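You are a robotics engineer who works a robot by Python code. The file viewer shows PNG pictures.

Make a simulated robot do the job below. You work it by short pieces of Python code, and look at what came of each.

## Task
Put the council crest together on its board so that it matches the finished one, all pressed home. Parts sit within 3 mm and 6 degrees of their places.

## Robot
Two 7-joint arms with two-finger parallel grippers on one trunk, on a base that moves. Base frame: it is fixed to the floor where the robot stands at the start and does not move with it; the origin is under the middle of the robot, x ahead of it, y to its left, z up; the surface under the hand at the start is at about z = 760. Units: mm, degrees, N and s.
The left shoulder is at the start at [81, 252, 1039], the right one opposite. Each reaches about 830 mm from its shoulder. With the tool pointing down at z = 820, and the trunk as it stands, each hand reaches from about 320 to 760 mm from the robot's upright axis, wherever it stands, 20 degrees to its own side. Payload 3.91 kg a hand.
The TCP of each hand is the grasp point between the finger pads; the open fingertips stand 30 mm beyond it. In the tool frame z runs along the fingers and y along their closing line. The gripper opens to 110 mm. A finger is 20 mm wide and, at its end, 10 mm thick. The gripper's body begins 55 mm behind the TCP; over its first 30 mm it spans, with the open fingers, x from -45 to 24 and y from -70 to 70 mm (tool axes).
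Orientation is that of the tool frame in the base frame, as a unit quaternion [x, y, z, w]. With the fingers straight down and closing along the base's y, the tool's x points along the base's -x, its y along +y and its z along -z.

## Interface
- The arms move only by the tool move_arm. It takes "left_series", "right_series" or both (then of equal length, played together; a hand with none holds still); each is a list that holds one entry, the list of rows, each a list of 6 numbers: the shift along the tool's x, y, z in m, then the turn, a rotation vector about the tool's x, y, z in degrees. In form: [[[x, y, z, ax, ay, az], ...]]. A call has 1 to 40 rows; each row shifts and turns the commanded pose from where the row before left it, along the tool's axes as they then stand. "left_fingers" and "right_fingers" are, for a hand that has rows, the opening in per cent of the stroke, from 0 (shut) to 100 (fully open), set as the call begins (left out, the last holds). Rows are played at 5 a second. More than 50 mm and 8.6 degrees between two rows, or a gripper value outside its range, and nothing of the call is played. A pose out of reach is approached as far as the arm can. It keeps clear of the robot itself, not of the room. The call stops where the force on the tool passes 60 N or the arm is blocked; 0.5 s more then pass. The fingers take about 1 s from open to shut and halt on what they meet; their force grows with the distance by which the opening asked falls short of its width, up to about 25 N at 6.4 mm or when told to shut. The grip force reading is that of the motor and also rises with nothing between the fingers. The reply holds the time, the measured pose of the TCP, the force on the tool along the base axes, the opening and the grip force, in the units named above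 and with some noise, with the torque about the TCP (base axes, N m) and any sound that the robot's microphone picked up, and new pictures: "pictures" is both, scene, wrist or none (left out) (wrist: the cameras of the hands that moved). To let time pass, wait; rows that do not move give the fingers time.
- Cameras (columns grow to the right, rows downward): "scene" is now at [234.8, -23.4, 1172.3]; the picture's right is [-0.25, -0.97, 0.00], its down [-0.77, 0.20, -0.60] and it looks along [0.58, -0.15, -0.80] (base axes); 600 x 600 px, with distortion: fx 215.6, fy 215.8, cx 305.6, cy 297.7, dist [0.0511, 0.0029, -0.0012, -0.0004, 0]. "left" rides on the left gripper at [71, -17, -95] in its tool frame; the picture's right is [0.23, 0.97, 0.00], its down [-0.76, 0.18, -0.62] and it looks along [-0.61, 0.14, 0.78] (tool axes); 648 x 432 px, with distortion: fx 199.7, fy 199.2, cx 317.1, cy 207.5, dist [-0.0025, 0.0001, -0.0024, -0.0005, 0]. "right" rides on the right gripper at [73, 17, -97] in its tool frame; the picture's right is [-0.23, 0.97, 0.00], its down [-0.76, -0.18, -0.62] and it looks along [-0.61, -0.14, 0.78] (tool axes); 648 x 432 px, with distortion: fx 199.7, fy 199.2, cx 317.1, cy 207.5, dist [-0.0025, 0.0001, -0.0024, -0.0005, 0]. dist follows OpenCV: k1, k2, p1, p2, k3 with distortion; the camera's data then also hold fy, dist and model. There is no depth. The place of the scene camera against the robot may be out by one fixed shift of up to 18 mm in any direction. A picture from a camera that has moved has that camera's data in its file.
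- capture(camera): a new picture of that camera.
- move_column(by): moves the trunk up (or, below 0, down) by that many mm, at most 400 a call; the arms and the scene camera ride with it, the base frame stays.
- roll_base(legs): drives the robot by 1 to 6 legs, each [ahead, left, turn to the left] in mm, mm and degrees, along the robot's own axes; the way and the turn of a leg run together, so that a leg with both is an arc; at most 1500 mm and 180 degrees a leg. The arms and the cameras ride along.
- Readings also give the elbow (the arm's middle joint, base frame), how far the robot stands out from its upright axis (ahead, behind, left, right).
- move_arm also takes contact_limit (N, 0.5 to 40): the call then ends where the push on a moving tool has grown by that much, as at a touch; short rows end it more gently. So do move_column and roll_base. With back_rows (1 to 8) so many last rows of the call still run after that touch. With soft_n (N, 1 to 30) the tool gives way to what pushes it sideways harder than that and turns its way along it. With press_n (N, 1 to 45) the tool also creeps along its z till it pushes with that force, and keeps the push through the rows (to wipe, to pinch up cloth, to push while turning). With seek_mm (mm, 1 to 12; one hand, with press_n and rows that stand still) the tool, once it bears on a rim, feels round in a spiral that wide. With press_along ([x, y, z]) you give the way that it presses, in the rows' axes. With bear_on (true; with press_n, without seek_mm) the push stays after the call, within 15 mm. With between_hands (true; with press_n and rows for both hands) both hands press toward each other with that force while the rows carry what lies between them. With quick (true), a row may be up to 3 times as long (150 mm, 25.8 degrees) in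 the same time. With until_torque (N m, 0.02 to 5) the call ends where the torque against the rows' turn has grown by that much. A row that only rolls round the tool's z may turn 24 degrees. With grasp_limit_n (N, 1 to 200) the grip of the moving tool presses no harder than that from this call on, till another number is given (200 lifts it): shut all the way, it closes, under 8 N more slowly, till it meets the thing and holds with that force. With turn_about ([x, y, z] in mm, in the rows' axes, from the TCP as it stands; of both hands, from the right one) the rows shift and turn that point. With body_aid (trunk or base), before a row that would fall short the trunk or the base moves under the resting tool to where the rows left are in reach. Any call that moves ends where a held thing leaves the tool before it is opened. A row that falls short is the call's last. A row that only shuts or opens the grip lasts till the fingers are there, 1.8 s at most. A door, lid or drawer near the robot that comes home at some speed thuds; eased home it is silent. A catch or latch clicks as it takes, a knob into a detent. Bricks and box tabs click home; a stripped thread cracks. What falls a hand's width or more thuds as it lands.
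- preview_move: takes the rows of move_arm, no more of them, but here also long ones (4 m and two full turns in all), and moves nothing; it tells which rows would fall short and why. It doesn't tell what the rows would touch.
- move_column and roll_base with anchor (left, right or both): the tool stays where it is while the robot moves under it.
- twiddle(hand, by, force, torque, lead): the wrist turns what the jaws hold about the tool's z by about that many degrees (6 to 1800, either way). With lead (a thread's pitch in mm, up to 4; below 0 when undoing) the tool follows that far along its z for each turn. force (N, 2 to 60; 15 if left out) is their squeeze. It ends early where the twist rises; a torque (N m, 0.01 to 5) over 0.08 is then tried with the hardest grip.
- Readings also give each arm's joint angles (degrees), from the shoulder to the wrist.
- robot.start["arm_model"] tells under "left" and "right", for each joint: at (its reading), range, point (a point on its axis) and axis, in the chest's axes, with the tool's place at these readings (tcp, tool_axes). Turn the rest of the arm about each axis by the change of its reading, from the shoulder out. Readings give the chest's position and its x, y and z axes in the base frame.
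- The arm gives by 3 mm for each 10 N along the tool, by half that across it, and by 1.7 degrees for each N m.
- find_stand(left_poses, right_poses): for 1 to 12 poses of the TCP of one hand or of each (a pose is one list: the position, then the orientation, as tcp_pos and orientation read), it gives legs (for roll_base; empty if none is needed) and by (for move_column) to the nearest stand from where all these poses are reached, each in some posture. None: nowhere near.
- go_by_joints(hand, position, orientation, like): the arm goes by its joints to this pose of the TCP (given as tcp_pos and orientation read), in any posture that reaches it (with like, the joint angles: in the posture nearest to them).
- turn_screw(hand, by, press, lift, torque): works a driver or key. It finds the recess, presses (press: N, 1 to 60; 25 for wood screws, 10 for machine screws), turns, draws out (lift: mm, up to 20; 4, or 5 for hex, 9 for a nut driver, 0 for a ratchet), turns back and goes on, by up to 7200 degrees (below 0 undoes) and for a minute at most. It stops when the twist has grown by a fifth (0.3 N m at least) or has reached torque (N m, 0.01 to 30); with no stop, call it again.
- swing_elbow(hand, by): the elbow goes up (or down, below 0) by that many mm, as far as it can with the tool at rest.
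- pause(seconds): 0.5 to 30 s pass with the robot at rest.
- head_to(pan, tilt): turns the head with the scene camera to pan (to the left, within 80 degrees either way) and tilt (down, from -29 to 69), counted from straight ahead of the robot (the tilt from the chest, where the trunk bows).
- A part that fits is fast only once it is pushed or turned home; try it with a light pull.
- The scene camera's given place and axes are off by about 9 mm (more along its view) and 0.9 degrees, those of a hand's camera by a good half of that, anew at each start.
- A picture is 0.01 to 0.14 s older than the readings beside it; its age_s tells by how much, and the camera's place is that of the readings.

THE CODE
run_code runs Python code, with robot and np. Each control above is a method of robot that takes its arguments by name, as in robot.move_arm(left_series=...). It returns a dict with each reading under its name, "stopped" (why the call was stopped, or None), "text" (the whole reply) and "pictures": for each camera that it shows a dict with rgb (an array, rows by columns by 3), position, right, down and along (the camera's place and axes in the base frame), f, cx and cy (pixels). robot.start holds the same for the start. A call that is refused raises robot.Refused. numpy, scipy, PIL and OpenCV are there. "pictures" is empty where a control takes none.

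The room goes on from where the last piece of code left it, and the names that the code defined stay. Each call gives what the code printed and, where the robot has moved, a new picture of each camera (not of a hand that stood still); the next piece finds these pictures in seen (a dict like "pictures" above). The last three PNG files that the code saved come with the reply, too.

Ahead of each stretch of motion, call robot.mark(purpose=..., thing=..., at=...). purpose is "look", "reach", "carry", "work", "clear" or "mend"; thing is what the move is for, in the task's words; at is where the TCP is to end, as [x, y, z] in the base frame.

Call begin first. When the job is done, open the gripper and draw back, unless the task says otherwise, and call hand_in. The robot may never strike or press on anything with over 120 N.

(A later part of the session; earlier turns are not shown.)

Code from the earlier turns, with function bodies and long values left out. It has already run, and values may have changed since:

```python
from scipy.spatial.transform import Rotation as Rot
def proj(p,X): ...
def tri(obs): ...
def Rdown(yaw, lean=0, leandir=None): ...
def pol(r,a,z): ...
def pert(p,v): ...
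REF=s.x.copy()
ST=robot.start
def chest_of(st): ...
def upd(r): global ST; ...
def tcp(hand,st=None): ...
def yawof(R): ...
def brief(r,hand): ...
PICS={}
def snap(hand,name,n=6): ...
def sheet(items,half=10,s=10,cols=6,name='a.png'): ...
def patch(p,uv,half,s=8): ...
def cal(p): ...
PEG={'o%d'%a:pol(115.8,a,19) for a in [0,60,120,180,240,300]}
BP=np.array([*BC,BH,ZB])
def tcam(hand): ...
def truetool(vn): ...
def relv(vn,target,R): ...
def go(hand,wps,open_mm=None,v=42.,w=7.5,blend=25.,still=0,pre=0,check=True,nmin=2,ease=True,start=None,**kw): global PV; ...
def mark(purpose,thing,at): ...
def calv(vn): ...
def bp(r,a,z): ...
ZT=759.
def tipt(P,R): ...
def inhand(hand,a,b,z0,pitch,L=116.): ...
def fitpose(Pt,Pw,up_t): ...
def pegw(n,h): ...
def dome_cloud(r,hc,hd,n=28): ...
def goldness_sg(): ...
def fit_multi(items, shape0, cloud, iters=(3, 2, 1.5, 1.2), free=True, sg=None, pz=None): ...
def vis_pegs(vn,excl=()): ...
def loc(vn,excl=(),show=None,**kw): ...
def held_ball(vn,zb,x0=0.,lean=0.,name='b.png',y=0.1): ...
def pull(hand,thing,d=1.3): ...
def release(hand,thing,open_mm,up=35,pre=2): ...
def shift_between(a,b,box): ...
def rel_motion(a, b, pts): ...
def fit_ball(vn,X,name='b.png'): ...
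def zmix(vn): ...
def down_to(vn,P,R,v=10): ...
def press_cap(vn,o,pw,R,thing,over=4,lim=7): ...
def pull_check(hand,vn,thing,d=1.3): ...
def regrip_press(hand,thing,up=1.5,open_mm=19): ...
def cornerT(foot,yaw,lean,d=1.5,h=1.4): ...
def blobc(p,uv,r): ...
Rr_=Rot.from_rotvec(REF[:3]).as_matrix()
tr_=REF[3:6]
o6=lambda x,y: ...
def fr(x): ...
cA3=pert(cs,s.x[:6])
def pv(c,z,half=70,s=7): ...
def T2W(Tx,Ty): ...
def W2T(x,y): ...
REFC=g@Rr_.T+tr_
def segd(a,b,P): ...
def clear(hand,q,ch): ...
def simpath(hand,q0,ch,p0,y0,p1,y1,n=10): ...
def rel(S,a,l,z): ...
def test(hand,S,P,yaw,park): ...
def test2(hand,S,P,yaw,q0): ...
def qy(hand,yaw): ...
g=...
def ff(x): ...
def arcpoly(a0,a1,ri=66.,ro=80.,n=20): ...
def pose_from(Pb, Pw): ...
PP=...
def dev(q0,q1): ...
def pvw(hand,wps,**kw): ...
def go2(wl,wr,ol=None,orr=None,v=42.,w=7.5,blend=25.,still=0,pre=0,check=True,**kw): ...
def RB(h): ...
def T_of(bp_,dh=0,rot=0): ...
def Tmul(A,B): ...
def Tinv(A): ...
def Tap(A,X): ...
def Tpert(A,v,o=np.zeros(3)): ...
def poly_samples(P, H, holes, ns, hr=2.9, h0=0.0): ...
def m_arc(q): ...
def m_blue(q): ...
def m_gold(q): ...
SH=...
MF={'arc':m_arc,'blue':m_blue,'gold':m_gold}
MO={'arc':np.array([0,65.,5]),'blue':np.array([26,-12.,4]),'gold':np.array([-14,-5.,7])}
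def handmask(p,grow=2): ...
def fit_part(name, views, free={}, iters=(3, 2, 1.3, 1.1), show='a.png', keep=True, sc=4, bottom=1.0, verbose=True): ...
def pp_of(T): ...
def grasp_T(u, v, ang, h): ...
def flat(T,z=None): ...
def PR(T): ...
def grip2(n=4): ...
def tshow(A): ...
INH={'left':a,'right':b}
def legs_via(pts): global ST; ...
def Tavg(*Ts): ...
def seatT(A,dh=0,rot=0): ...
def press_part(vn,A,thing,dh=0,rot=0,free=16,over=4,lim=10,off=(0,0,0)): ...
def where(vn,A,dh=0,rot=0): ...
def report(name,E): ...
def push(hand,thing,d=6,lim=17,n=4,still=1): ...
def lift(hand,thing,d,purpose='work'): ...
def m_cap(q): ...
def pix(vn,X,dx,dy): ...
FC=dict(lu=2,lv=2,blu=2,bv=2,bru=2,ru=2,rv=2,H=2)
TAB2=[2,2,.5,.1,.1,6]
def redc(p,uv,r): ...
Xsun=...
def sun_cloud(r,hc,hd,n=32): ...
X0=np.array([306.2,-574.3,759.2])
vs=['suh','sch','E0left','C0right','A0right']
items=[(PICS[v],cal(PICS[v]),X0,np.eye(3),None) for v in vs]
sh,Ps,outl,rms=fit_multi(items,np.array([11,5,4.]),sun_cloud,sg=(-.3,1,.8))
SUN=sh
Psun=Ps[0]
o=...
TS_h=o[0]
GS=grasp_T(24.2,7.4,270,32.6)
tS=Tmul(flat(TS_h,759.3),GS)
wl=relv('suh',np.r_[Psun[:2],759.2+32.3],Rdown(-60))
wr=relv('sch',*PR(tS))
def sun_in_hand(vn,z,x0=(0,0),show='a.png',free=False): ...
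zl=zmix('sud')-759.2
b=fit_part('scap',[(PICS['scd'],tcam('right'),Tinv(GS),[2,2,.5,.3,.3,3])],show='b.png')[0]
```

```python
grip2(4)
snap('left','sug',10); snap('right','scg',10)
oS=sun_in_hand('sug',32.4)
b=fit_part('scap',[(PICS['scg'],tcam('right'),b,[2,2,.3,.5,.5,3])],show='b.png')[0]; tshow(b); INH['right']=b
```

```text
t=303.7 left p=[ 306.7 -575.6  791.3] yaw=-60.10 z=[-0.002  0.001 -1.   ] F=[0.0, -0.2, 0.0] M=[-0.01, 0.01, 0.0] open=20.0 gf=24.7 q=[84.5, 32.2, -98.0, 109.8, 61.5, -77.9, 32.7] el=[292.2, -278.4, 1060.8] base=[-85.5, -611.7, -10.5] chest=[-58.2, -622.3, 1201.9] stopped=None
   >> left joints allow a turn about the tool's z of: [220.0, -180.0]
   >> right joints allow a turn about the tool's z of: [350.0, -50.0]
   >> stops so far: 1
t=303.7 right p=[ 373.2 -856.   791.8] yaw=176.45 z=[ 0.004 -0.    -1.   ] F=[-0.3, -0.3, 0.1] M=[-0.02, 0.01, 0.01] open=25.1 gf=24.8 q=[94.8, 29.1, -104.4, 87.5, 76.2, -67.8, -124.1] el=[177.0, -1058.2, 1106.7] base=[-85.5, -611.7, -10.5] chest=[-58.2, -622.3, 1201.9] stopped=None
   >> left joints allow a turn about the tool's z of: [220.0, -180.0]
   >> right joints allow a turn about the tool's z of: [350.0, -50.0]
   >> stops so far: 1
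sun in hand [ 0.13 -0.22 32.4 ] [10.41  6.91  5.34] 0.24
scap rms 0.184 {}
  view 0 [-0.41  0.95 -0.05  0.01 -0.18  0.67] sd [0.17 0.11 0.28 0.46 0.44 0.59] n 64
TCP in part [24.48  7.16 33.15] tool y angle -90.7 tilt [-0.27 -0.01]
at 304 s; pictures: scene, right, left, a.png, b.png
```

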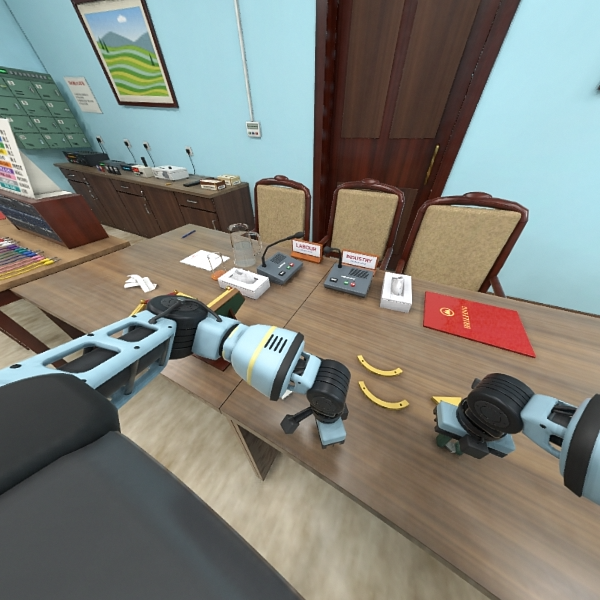

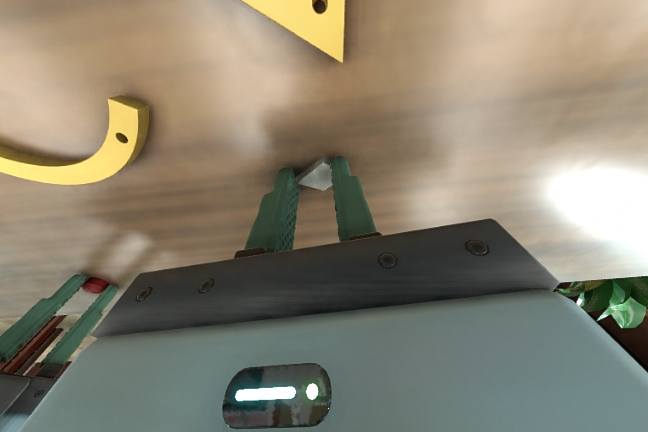

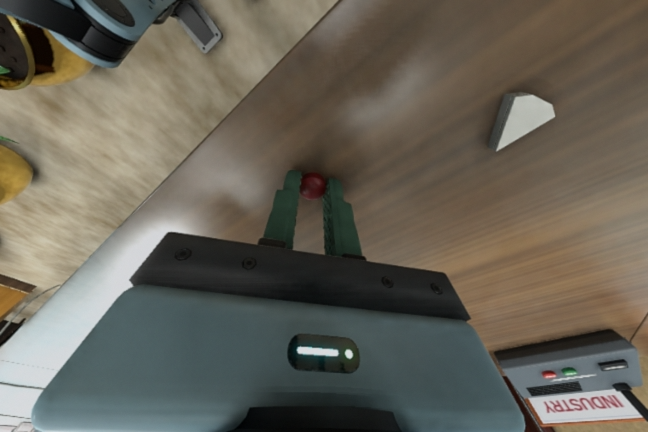

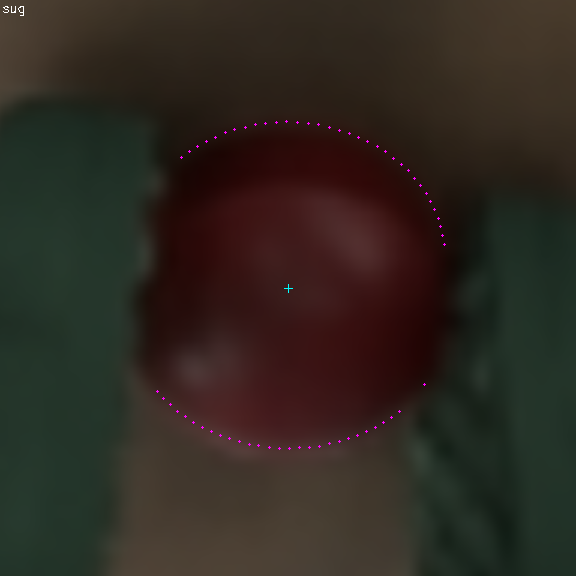

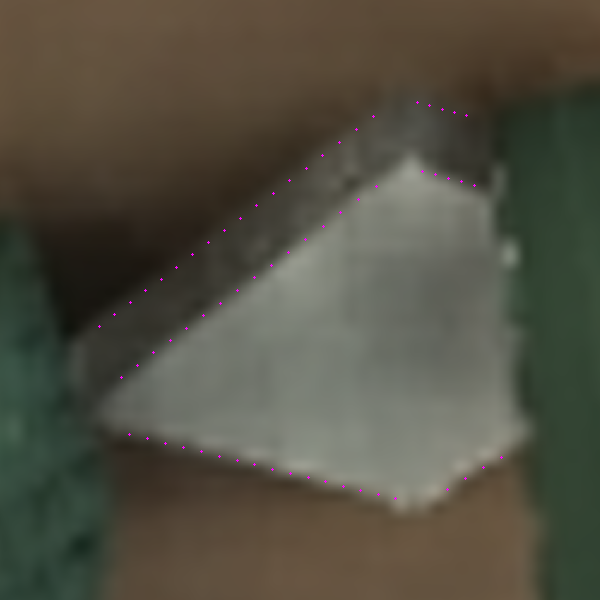

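```python
Sx=W2T(*ST['robot x, y, heading'][:2]); pl,Rl=tcp('left'); pr,Rr=tcp('right')
HB=9.; tg=seatT(INH['right'],HB)
mark('carry','sun (left hand) and small snow cap (right hand)',tg[1])
r=go2([(pl+[0,0,40],Rl),(rel(Sx,470,150,1095),Rdown(-42))],[(pr+[0,0,40],Rr),(rel(Sx,430,-230,1095),Rdown(105))])
print(clear('left',np.array(ST['left_joint angles']),chest_of(ST)))
snap('left','F0left',6); snap('right','F0right',6)
S2=np.array([45,275.])
if r['stopped'] is None and min(ST['left_elbow'][2],ST['right_elbow'][2])>1130 and ST['left_opening']>17 and ST['right_opening']>22:
    r=upd(robot.roll_base(legs=legs_via([S2]))); brief(r,'left'); brief(r,'right'); print(W2T(*ST['robot x, y, heading'][:2]))
```

```text
t=306.8 left p=[ 403.7 -540.8 1096.8] yaw=-41.94 z=[-0.001 -0.002 -1.   ] F=[-0.6, 0.2, 0.6] M=[0.01, -0.01, 0.02] open=20.0 gf=25.0 q=[112.7, 37.4, -77.3, 104.8, 95.7, -103.0, 36.9] el=[316.0, -253.8, 1212.1] base=[-85.5, -611.7, -10.5] chest=[-59.3, -622.7, 1202.8] stopped=None
   >> left joints allow a turn about the tool's z of: [210.0, -130.0]
   >> right joints allow a turn about the tool's z of: [220.0, -120.0]
   >> stops so far: 1
t=306.8 right p=[ 299.2 -912.2 1096.7] yaw=105.11 z=[-0.003 -0.    -1.   ] F=[-1.1, 0.7, 0.5] M=[-0.01, -0.01, 0.01] open=25.1 gf=24.8 q=[123.3, 49.3, -89.6, 114.1, 102.2, -96.0, -50.1] el=[100.6, -1144.9, 1247.7] base=[-85.5, -611.7, -10.5] chest=[-59.3, -622.7, 1202.8] stopped=None
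   >> left joints allow a turn about the tool's z of: [210.0, -130.0]
   >> right joints allow a turn about the tool's z of: [220.0, -120.0]
   >> stops so far: 1
[163, 173, 245]
t=315.0 left p=[ 583.3  339.9 1095.8] yaw=-41.69 z=[-0.001 -0.002 -1.   ] F=[0.6, -0.6, 0.4] M=[0.02, -0.01, 0.01] open=19.8 gf=24.9 q=[112.7, 37.3, -77.4, 104.7, 95.6, -102.9, 36.8] el=[493.4, 628.5, 1213.8] base=[92.3, 260.8, -10.4] chest=[121.7, 256.1, 1201.2] stopped=None
   >> stops so far: 1
t=315.0 right p=[ 482.6  -31.4 1096.4] yaw=105.53 z=[-0.003  0.002 -1.   ] F=[0.9, -0.4, -1.1] M=[0.04, 0.04, 0.01] open=25.1 gf=25.7 q=[123.2, 49.2, -89.6, 113.9, 102.1, -95.9, -50.3] el=[284.8, -264.7, 1247.1] base=[92.3, 260.8, -10.4] chest=[121.7, 256.1, 1201.2] stopped=None
   >> stops so far: 1
[ 46.89564848 272.64762635]
at 315 s; pictures: scene, right, left
```

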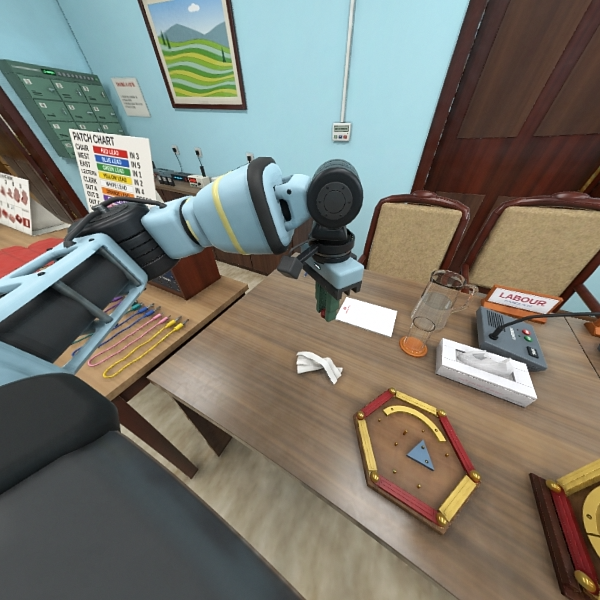

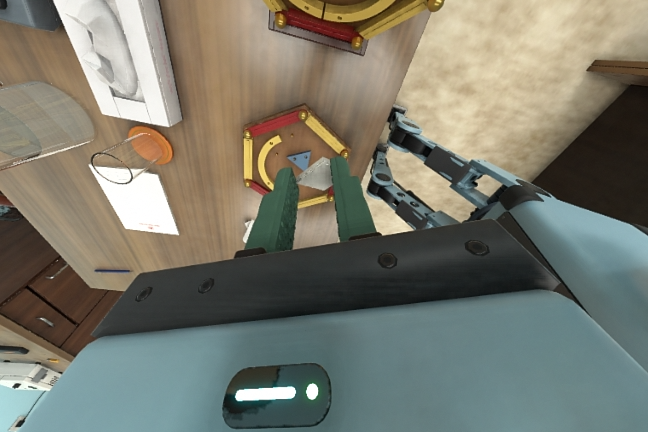

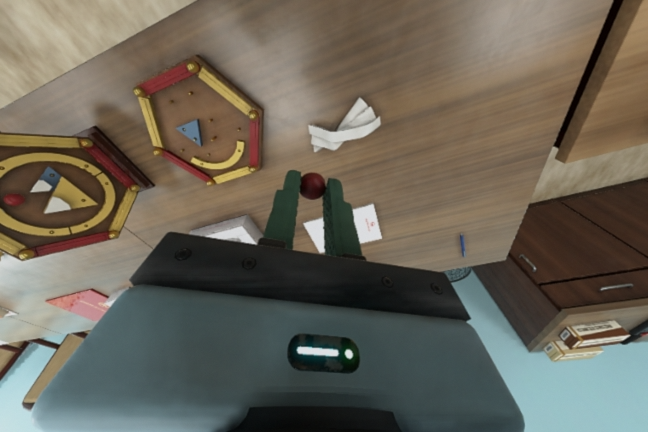

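```python
snap('left','G0left',12); snap('right','G0right',8)
vs=['B1right','E0right','B0right','C0right','E0left','A0right']
o=fit_part('gold',[(PICS[v],cal(PICS[v]),T_of(PP['gold']),[2,2,.5,.1,.1,2]) for v in vs],free=dict(au=3,av=3,lu=3,lv=3,ru=3,rv=3,H=2,hr=.3),bottom=.5)
for T in o: print(pp_of(T).round(1))
PP['gold']=pp_of(o[1]); PP['gold'][3]=ZT
o=fit_part('bcap',[(PICS[v],cal(PICS[v]),T_of(PP['bcap']),TAB2) for v in ['sud','suh','E0left','B0left']],free=FC,iters=(2.5,2,1.5,1.2,1.1),show='b.png')
for T in o: print(pp_of(T).round(1))
PP['bcap']=pp_of(o[1]); PP['bcap'][3]=ZT
```

```text
gold rms 0.135 {'au': (-14.06, 0.18), 'av': (36.08, 0.17), 'lu': (-47.78, 0.18), 'lv': (-27.9, 0.17), 'ru': (24.97, 0.19), 'rv': (-28.15, 0.23), 'H': (15.06, 0.46), 'hr': (2.85, 0.05)}
  view 0 [-0.34  0.81  0.1  -0.   -0.01  0.46] sd [0.32 0.24 0.5  0.1  0.1  0.3 ] n 166
  view 1 [ 1.63  0.7  -0.18 -0.02  0.03  0.49] sd [0.12 0.28 0.5  0.1  0.11 0.24] n 186
  view 2 [-0.94  0.48  0.02  0.   -0.    0.69] sd [0.25 0.22 0.49 0.1  0.1  0.38] n 166
  view 3 [-0.25  2.39 -0.55  0.06  0.03  0.72] sd [0.36 0.35 0.69 0.12 0.1  0.25] n 212
  view 4 [-3.29  2.35  0.06 -0.04 -0.   -0.21] sd [0.38 0.59 0.49 0.11 0.1  0.36] n 212
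  view 5 [ 0.17  1.5   0.   -0.    0.    0.6 ] sd [0.38 0.83 0.47 0.09 0.1  0.36] n 212
[ 481.9 -871.6   75.6  759.1]
[ 483.8 -872.2   75.6  758.8]
[ 481.2 -871.7   75.8  759. ]
[ 482.4 -870.    75.8  758.4]
[ 479.5 -869.5   74.9  759.1]
[ 482.6 -871.    75.7  759. ]
bcap rms 0.074 {'lu': (-29.58, 0.27), 'lv': (6.46, 0.24), 'blu': (-20.9, 0.33), 'bv': (2.33, 0.16), 'bru': (-4.7, 0.55), 'ru': (3.49, 0.27), 'rv': (6.49, 0.27), 'H': (8.41, 0.36)}
  view 0 [-0.72 -1.16 -0.36 -0.01 -0.01 -0.  ] sd [0.52 0.14 0.45 0.1  0.1  0.46] n 79
  view 1 [-2.39 -0.78  0.14  0.01  0.   -0.38] sd [0.46 0.14 0.45 0.1  0.1  0.49] n 79
  view 2 [ 0.71 -1.65  0.05  0.    0.   -0.25] sd [0.21 0.17 0.5  0.1  0.1  0.7 ] n 56
  view 3 [ 0.13 -0.5   0.01  0.    0.   -0.08] sd [0.31 0.19 0.5  0.1  0.1  0.88] n 56
[ 349.2 -440.8  -65.5  758.6]
[ 351.  -440.3  -65.8  759.1]
[ 347.8 -440.9  -65.7  759. ]
[ 348.7 -441.7  -65.5  759. ]
at 315 s; pictures: a.png, b.png
```

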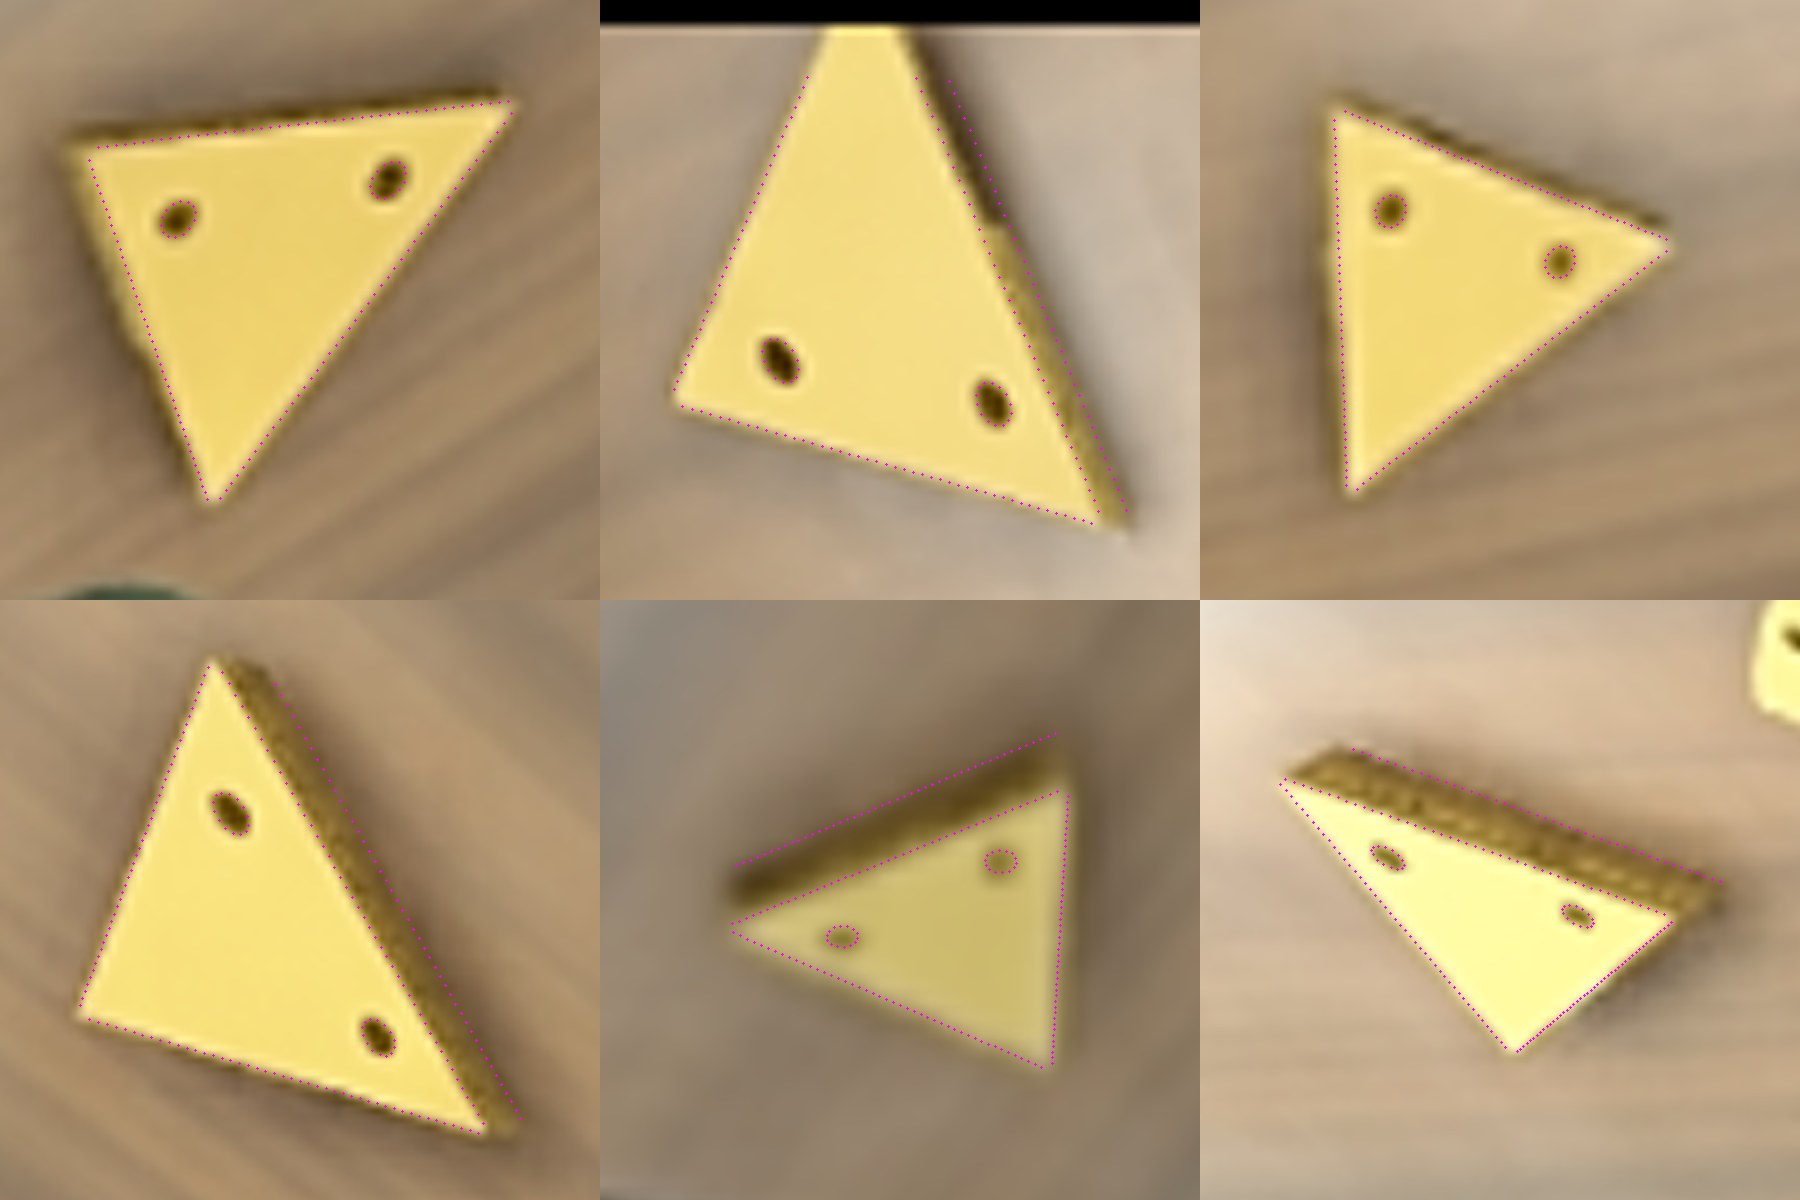

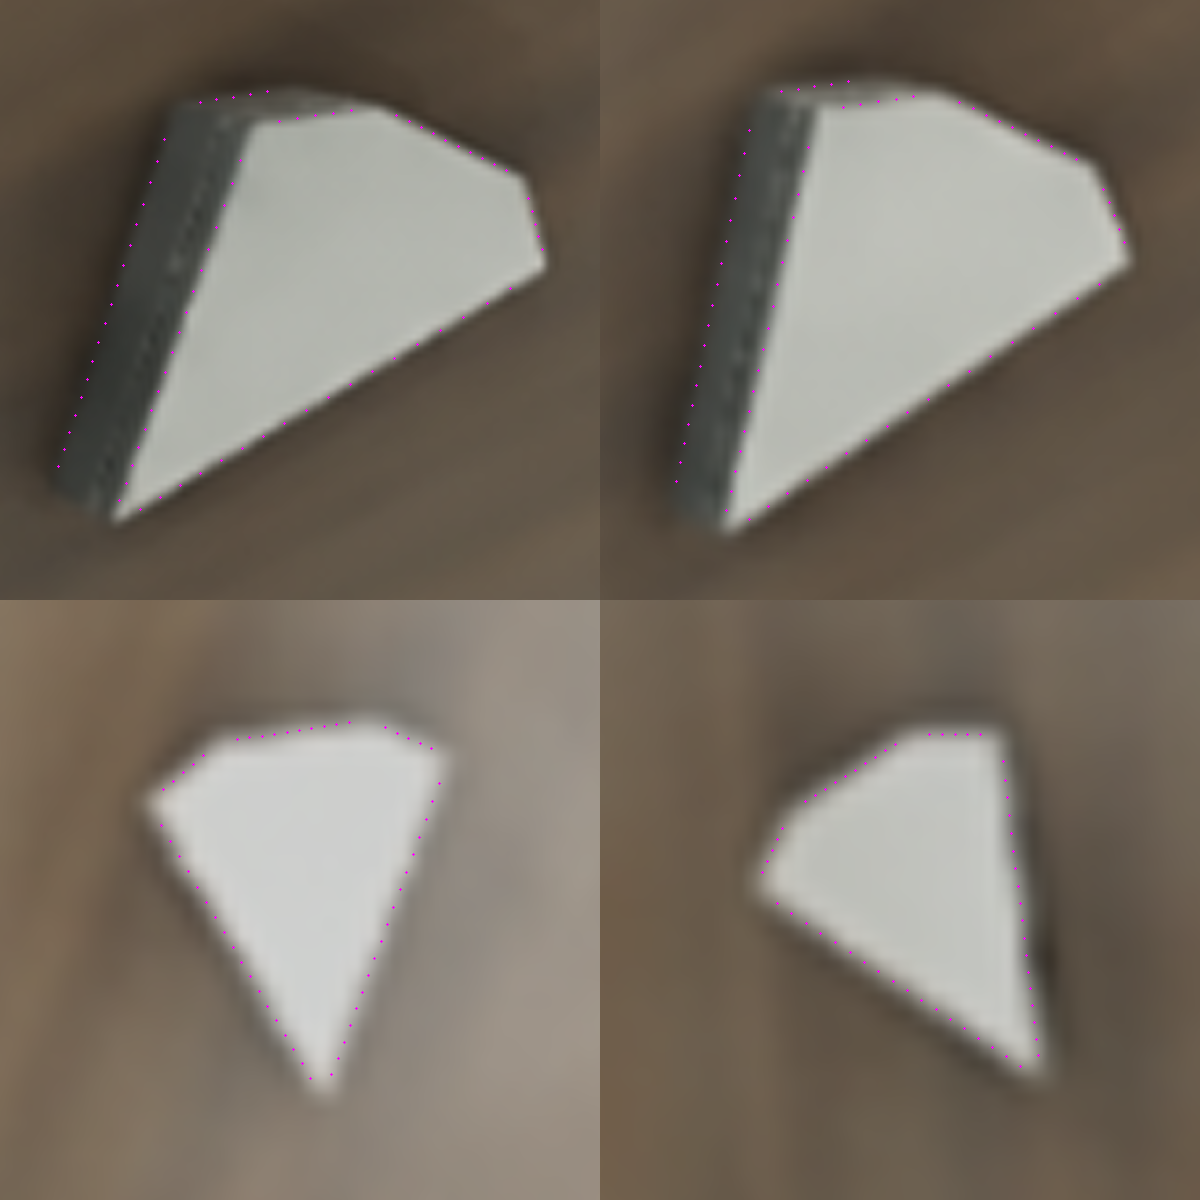

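```python
from matplotlib.path import Path as MPath
```

```text
Traceback (most recent call last):
  File "code137", line 1, in <module>
    from matplotlib.path import Path as MPath
ModuleNotFoundError: No module named 'matplotlib'
at 315 s; pictures: none, as the robot has not moved
```

```python
for k in ['av','lv','rv','bv']: SH['bcap'][k]+=.5
def cap_poly(q): return np.array([[q['au'],q['av']],[q['lu'],q['lv']],[q['blu'],q['bv']],[q['bru'],q['bv']],[q['ru'],q['rv']]])
def tri_poly(q): return np.array([[q['au'],q['av']],[q['lu'],q['lv']],[q['ru'],q['rv']]])
def mv(P,o,du,dv,r): a=np.radians(r); return (P-o)@np.array([[np.cos(a),np.sin(a)],[-np.sin(a),np.cos(a)]])+o+[du,dv]
def prisms(q):
    return [(tri_poly(SH['gold']),0,q['hg']),(tri_poly(SH['blue']),0,q['hb']),(mv(cap_poly(SH['bcap']),np.array([-14,14]),q['bu'],q['bv'],q['br']),q['hg'],q['hbc']),(mv(cap_poly(SH['scap']),np.array([24,3]),q['su'],q['sv'],q['sr']),q['hb'],q['hsc'])]
def m_ref(q):
    o=[]; pr_=prisms(q)
    for (P,h0,h1),hol,ns in zip(pr_,[[PEG['gL'][:2]],[PEG['bL'][:2]],[],[]],[[40]*3,[30]*3,[22,7,12,7,22],[18,7,12,6,18]]): o.append(poly_samples(P,h1,hol,ns))
    for a0 in (90,210,330):
        a=np.radians(np.linspace(a0-59,a0+59,41)); P=np.r_[np.c_[np.cos(a),np.sin(a)]*80,np.c_[np.cos(a),np.sin(a)][::-1]*66]
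        o.append(poly_samples(P,10.,[pol(73,a0+s,0)[:2] for s in (-42,42)],[1]*40+[0]+[1]*40+[0]))
    X,T,N,K=[np.concatenate([x[i] for x in o]) for i in range(4)]; k=K!=1
    return X[k],T[k],N[k],K[k]
def inpoly(P,Q,m=0.):
    d=np.roll(P,-1,0)-P; n=np.c_[d[:,1],-d[:,0]]/np.linalg.norm(d,axis=1)[:,None]; return (((Q[...,None,:]-P)*n).sum(-1)<m).all(-1)
def vismask(C):
    def f(X,K,uv):
        d=C-X; d/=d[:,2:3]; ok=np.ones(len(X),bool)
        for P,h0,h1 in prisms(SH['ref']):
            for h in np.arange(h0+.3,h1+.01,.5):
                Q=X+d*(h-X[:,2:3]); ok&=~(inpoly(P,Q[:,:2],1.5)&(h>X[:,2]+.2))
        return ok
    return f
SH['ref']=dict(hg=14.5,hb=9.,hbc=23.,hsc=17.5,bu=0,bv=0,br=0,su=0,sv=0,sr=0); MF['ref']=m_ref; MO['ref']=np.array([0,0,10.])
def inner_view(p,c,T,sig): return (p,c,T,sig,vismask(Tap(Tinv(T),c['position'])[0]))
TR=(Rr_,tr_); V=[]
for vn in ['A3scene','A6scene','D0right','D1right','G0left','C0left']:
    p=PICS[vn]; c=pert(p,REF[6:12]) if p['hand']=='scene' else cal(p)
    if vn=='A3scene': c=cA3
    V.append(inner_view(p,c,TR,[5,5,5,1,1,1]))
V[5]=V[5][:4]+((lambda f:(lambda X,K,uv:f(X,K,uv)&(np.abs((uv[:,0]-226)*.62-(uv[:,1]-52)*.78)>18)))(V[5][4]),)
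o=fit_part('ref',V[:5],iters=(4,3,2),show=None,verbose=False)
V=[v[:2]+(T,)+v[3:] for v,T in zip(V,o)]
o=fit_part('ref',V,free=dict(hg=2,hb=2,hbc=3,hsc=3,bu=2,bv=2,br=4,su=2,sv=2,sr=4),iters=(2,1.5,1.1,1.1))
```

```text
ref rms 0.337 {'hg': (15.56, 0.07), 'hb': (9.9, 0.15), 'hbc': (24.56, 0.12), 'hsc': (18.57, 0.12), 'bu': (0.19, 0.08), 'bv': (0.7, 0.12), 'br': (0.07, 0.33), 'su': (0.19, 0.07), 'sv': (0.99, 0.13), 'sr': (0.71, 0.47)}
  view 0 [ 0.04  0.    0.02  0.39  0.17 -0.09] sd [0.05 0.11 0.38 0.19 0.18 0.07] n 566
  view 1 [-0.68 -0.72 -1.44  0.09  0.24 -0.18] sd [0.23 0.23 0.38 0.08 0.08 0.07] n 539
  view 2 [ 0.7   0.24  1.03  0.9   0.07 -1.17] sd [0.13 0.27 0.31 0.13 0.1  0.13] n 444
  view 3 [ 0.09 -7.09 -4.1   1.03 -2.17  2.13] sd [0.05 0.15 0.12 0.06 0.05 0.08] n 557
  view 4 [ -2.21  -6.69 -10.06   1.2   -1.23  -3.64] sd [0.14 0.33 0.87 0.27 0.44 0.18] n 491
at 315 s; pictures: a.png
```

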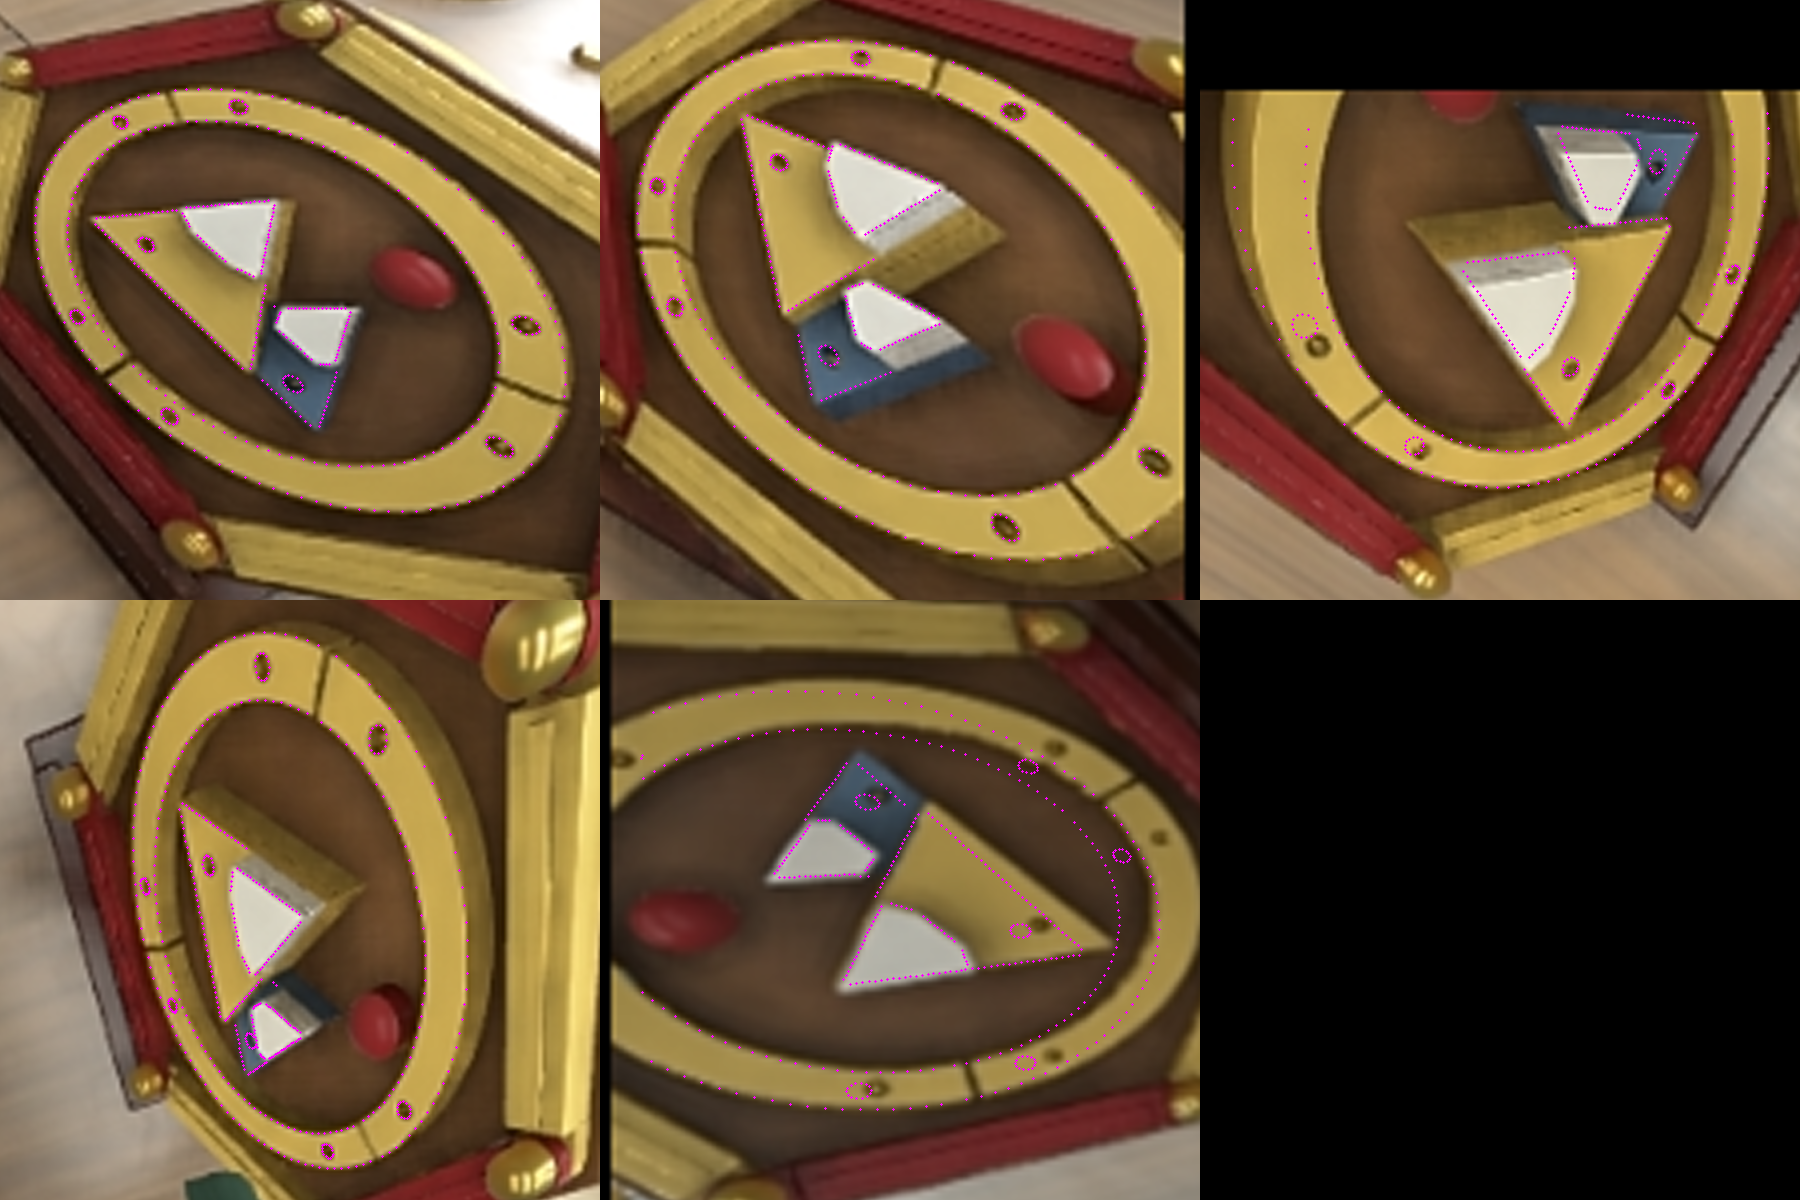

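```python
TR2=o[3]; T0,T1=o[0],o[1]; SH['ref'].update(bu=0,bv=0,br=0,su=0,sv=0,sr=0)
V=[inner_view(PICS['A3scene'],cA3,T0,[3,3,3,1,1,1]),inner_view(PICS['A6scene'],pert(PICS['A6scene'],REF[6:12]),T1,[3,3,3,1,1,1])]+[inner_view(PICS[v],cal(PICS[v]),TR2,[3,3,3,1,1,1]) for v in ['D0right','D1right','G0left','A5right']]
o=fit_part('ref',V,iters=(3,2.5,2),show=None,verbose=False)
V=[v[:2]+(T,)+v[3:] for v,T in zip(V,o)]
o=fit_part('ref',V,free=dict(hg=2,hb=2,hbc=3,hsc=3,bu=2,bv=2,br=4,su=2,sv=2,sr=4),iters=(2,1.5,1.1,1.1))
for T in o[2:]: print(T[1].round(1),np.degrees(Rot.from_matrix(T[0]).as_rotvec()).round(1))
REFC=Tap(o[3],g); print(REFC.max(0))
```

```text
ref rms 0.2 {'hg': (15.56, 2.0), 'hb': (9.9, 2.0), 'hbc': (24.37, 0.09), 'hsc': (18.35, 0.09), 'bu': (0.08, 0.07), 'bv': (0.18, 0.1), 'br': (0.23, 0.27), 'su': (0.13, 0.06), 'sv': (0.64, 0.1), 'sr': (0.83, 0.36)}
  view 0 [ 0.02  0.09  0.69  0.26 -0.3   0.01] sd [0.05 0.12 0.39 0.19 0.18 0.07] n 435
  view 1 [ 0.42  0.31  0.81  0.03 -0.12 -0.04] sd [0.22 0.22 0.38 0.08 0.08 0.08] n 410
  view 2 [ 0.01  0.13  0.51  0.16 -0.29 -0.18] sd [0.1  0.2  0.2  0.07 0.07 0.09] n 325
  view 3 [-0.05  0.06  0.25 -0.02  0.   -0.05] sd [0.05 0.15 0.12 0.06 0.05 0.08] n 435
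  view 4 [-0.06 -0.08 -0.09  0.57 -0.22 -0.19] sd [0.07 0.07 0.49 0.33 0.31 0.1 ] n 355
  view 5 [ 0.09  0.19  0.17  0.04  0.05 -0.55] sd [0.11 0.38 0.14 0.06 0.06 0.22] n 432
[ 467.1 -178.5  879.3] [  7.5  88.3 147. ]
[ 467.3 -177.9  879.5] [  7.2  88.4 147.1]
[ 465.  -176.9  878.3] [  7.9  88.3 146.8]
[ 467.7 -177.8  878.5] [  7.7  88.2 147.5]
Traceback (most recent call last):
  File "code139", line 7, in <module>
    REFC=Tap(o[3],g); print(REFC.max(0))
  File "code113", line 5, in Tap
    def Tap(A,X): return np.atleast_2d(X)@A[0].T+A[1]
                         ~~~~~~~~~~~~~~~~^~~~~~~
ValueError: matmul: Input operand 1 has a mismatch in its core dimension 0, with gufunc signature (n?,k),(k,m?)->(n?,m?) (size 3 is different from 648)
at 315 s; pictures: a.png
```

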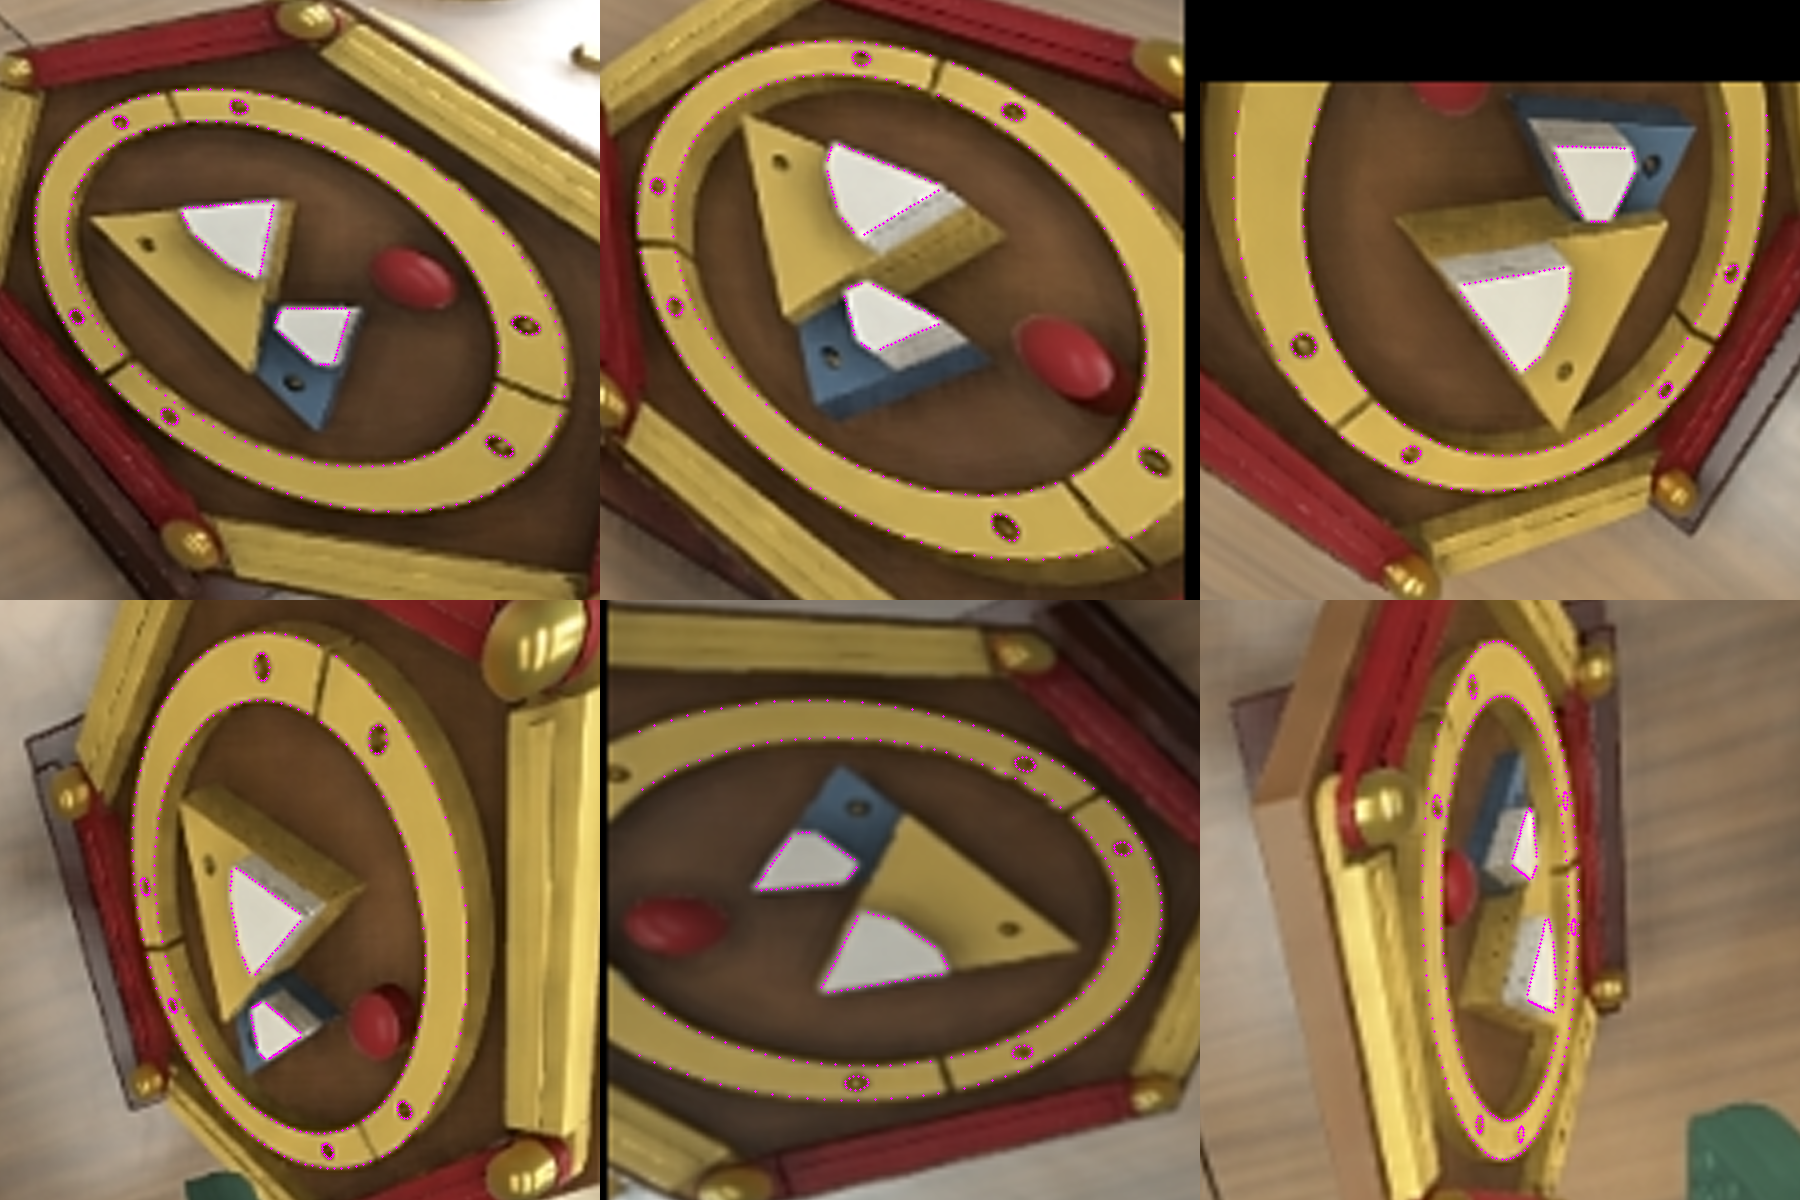

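```python
gq=np.array([[r*np.cos(np.radians(a))*(np.cos(np.radians(30))/np.cos(np.radians((a%60)-30))),r*np.sin(np.radians(a))*(np.cos(np.radians(30))/np.cos(np.radians((a%60)-30))),h] for r in (40,90,132) for a in range(0,360,10) for h in (-16,0,25)])
REFC=Tap(o[3],gq); print(REFC.max(0).round())
for k in ['av','lv','rv','bv']: SH['scap'][k]+=.55; SH['bcap'][k]+=.1
for k in ['au','lu','ru','blu','bru']: SH['scap'][k]+=.1
SH['scap']['H']=8.7; SH['bcap']['H']=8.7; HB=9.5; HG=15.5
b=Tmul(INH['right'],(np.eye(3),np.array([-.1,-.55,0])))
for vn in ['scg','F0right']:
    b=fit_part('scap',[(PICS[vn],tcam('right'),b,[1,1,.1,.5,.5,2])],show=None,bottom=.3)[0]; tshow(b)
INH['right']=b
P,R=PR(seatT(b,HB)); mark('carry','small snow cap',P)
r=go('right',[(np.r_[P[:2]+[-3,-15],990],Rdown(90)),(P+[0,0,22],Rdown(yawof(R)))],blend=60)
print(clear('right',np.array(ST['right_joint angles']),chest_of(ST)))
snap('right','scp',10); loc('scp',excl=('bT','bL','r48','r132'))
b2=fit_part('scap',[(PICS['scp'],tcam('right'),b,[1,1,.1,.5,.5,2])],show='b.png',bottom=.3)[0]; tshow(b2); report('scap',where('scp',b2,HB))
```

```text
[601. -92. 992.]
scap rms 0.176 {}
  view 0 [ 0.13 -0.08 -0.02 -0.13 -0.04  0.21] sd [0.08 0.1  0.1  0.48 0.42 0.6 ] n 64
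TCP in part [24.48  7.72 33.17] tool y angle -90.91 tilt [-0.31  0.12]
scap rms 0.189 {}
  view 0 [-0.02  0.04  0.01  0.34 -0.01 -1.43] sd [0.09 0.11 0.1  0.61 0.44 0.61] n 65
TCP in part [24.41  7.86 33.14] tool y angle -89.48 tilt [-0.32 -0.23]
t=317.4 right p=[525.9  89.3 842.8] yaw=81.08 z=[ 0.001 -0.002 -1.   ] F=[0.3, -0.1, 0.0] M=[0.02, 0.0, 0.03] open=25.1 gf=25.2 q=[99.3, 25.5, -103.9, 97.7, 77.0, -73.2, -15.7] el=[376.9, -165.5, 1127.7] base=[92.3, 260.9, -10.4] chest=[121.9, 256.6, 1200.9] stopped=None
   >> right joints allow a turn about the tool's z of: [190.0, -150.0]
   >> stops so far: 1
[71, 79, 129]
['r168', 'r252', 'r288', 'r12', 'gT', 'sun']
scp shift [ 0.34 -0.47 -1.11] rot [-0.01 -0.05  0.01] rms 0.25 {'gT_b': 0.9}
  true tool [525.26  90.12 841.5 ] 80.97 [ 0.0018 -0.0021 -1.    ]
scap rms 0.203 {}
  view 0 [0.16 0.16 0.02 0.04 1.35 0.67] sd [0.09 0.13 0.1  0.49 1.   0.63] n 65
TCP in part [23.63  7.72 33.12] tool y angle -90.16 tilt [ 1.02 -0.27]
scap off its seat (u,v,h) [-1.76 -0.05 22.16] turn [0.39 0.92 0.82]
at 317 s; pictures: scene, right, b.png
```

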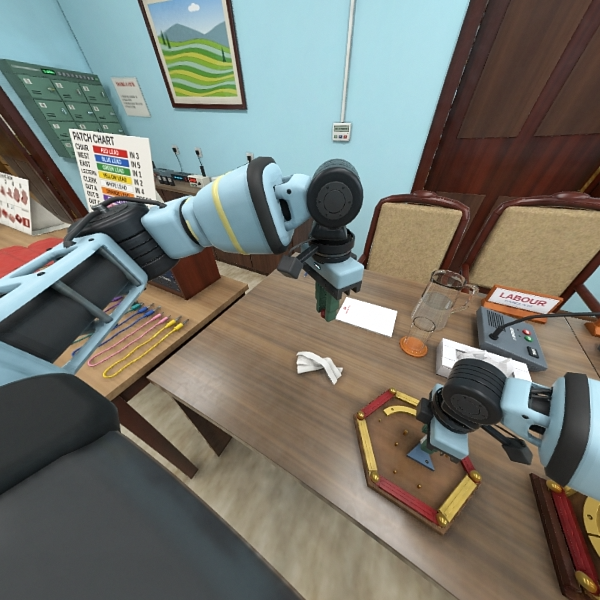

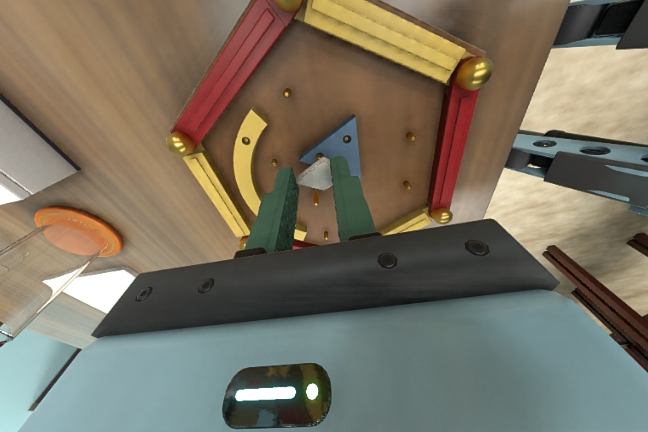

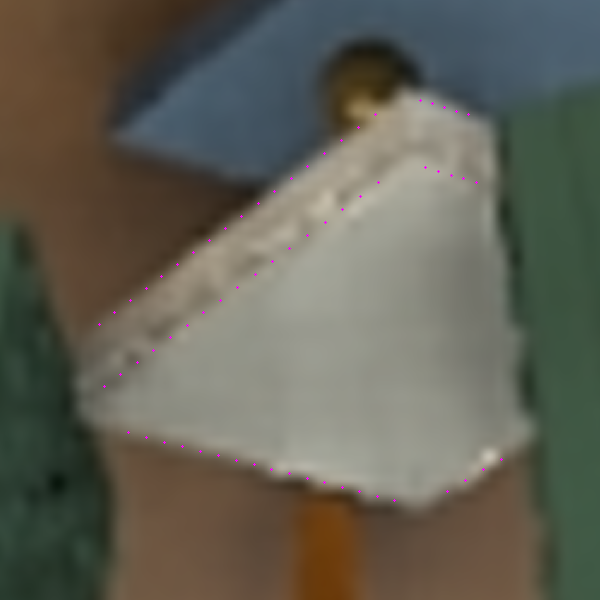

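```python
G0=Tinv(grasp_T(24.3,7.75,270,33.1))
o=fit_part('scap',[(PICS[v],tcam('right'),G0,[1,1,.1,.2,.2,2]) for v in ['scp','G0right','F0right','scg']],free=dict(H=1.5),show='b.png',bottom=1.4,iters=(1.5,1.2,1.1))
for T in o: tshow(T)
b2=Tavg(*o); tshow(b2); report('scap',where('scp',b2,HB))
c=calv('scp'); ob=fit_part('blue',[(PICS['scp'],c,T_of(BP,1.),[1,1,.3,.2,.2,1],lambda X,K,uv:(K<2)&(uv[:,1]<160))],show='a.png',bottom=0)[0]; report('blue',Tmul(Tinv(T_of(BP)),ob))
oa=fit_part('arc',[(PICS['scp'],c,T_of(BP),[1,1,1,.5,.5,1])],show=None,bottom=.3)[0]; report('arc',Tmul(Tinv(T_of(BP)),oa))
```

```text
scap rms 0.211 {'H': (8.96, 0.1)}
  view 0 [ 0.32 -0.    0.01 -0.02  0.19  0.51] sd [0.08 0.1  0.1  0.2  0.31 0.45] n 65
  view 1 [ 0.26 -0.08  0.    0.05  0.01  0.77] sd [0.07 0.09 0.1  0.21 0.2  0.43] n 65
  view 2 [ 0.22 -0.07  0.    0.04 -0.02 -0.02] sd [0.07 0.09 0.1  0.2  0.19 0.4 ] n 65
  view 3 [ 0.18 -0.08 -0.03 -0.01 -0.07  0.53] sd [0.09 0.1  0.1  0.2  0.21 0.51] n 64
TCP in part [23.92  7.74 33.09] tool y angle -90.51 tilt [0.19 0.02]
TCP in part [24.08  7.85 33.1 ] tool y angle -90.77 tilt [ 0.01 -0.05]
TCP in part [24.08  7.84 33.1 ] tool y angle -89.98 tilt [-0.02 -0.04]
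TCP in part [24.19  7.82 33.13] tool y angle -90.53 tilt [-0.07  0.01]
TCP in part [24.07  7.81 33.1 ] tool y angle -90.45 tilt [ 0.03 -0.01]
scap off its seat (u,v,h) [-1.68 -0.26 22.2 ] turn [ 0.13 -0.07  1.11]
blue rms 0.107 {}
  view 0 [ 0.02 -0.35  0.   -0.01 -0.   -0.36] sd [0.1  0.07 0.3  0.2  0.2  0.16] n 56
blue off its seat (u,v,h) [ 0.02 -0.35  1.  ] turn [-0.01 -0.   -0.36]
arc rms 0.102 {}
  view 0 [-0.55  0.06 -0.33  0.04  0.04  0.29] sd [0.17 0.16 0.29 0.32 0.25 0.11] n 136
arc off its seat (u,v,h) [-0.55  0.06 -0.33] turn [0.04 0.04 0.29]
at 317 s; pictures: b.png, a.png
```

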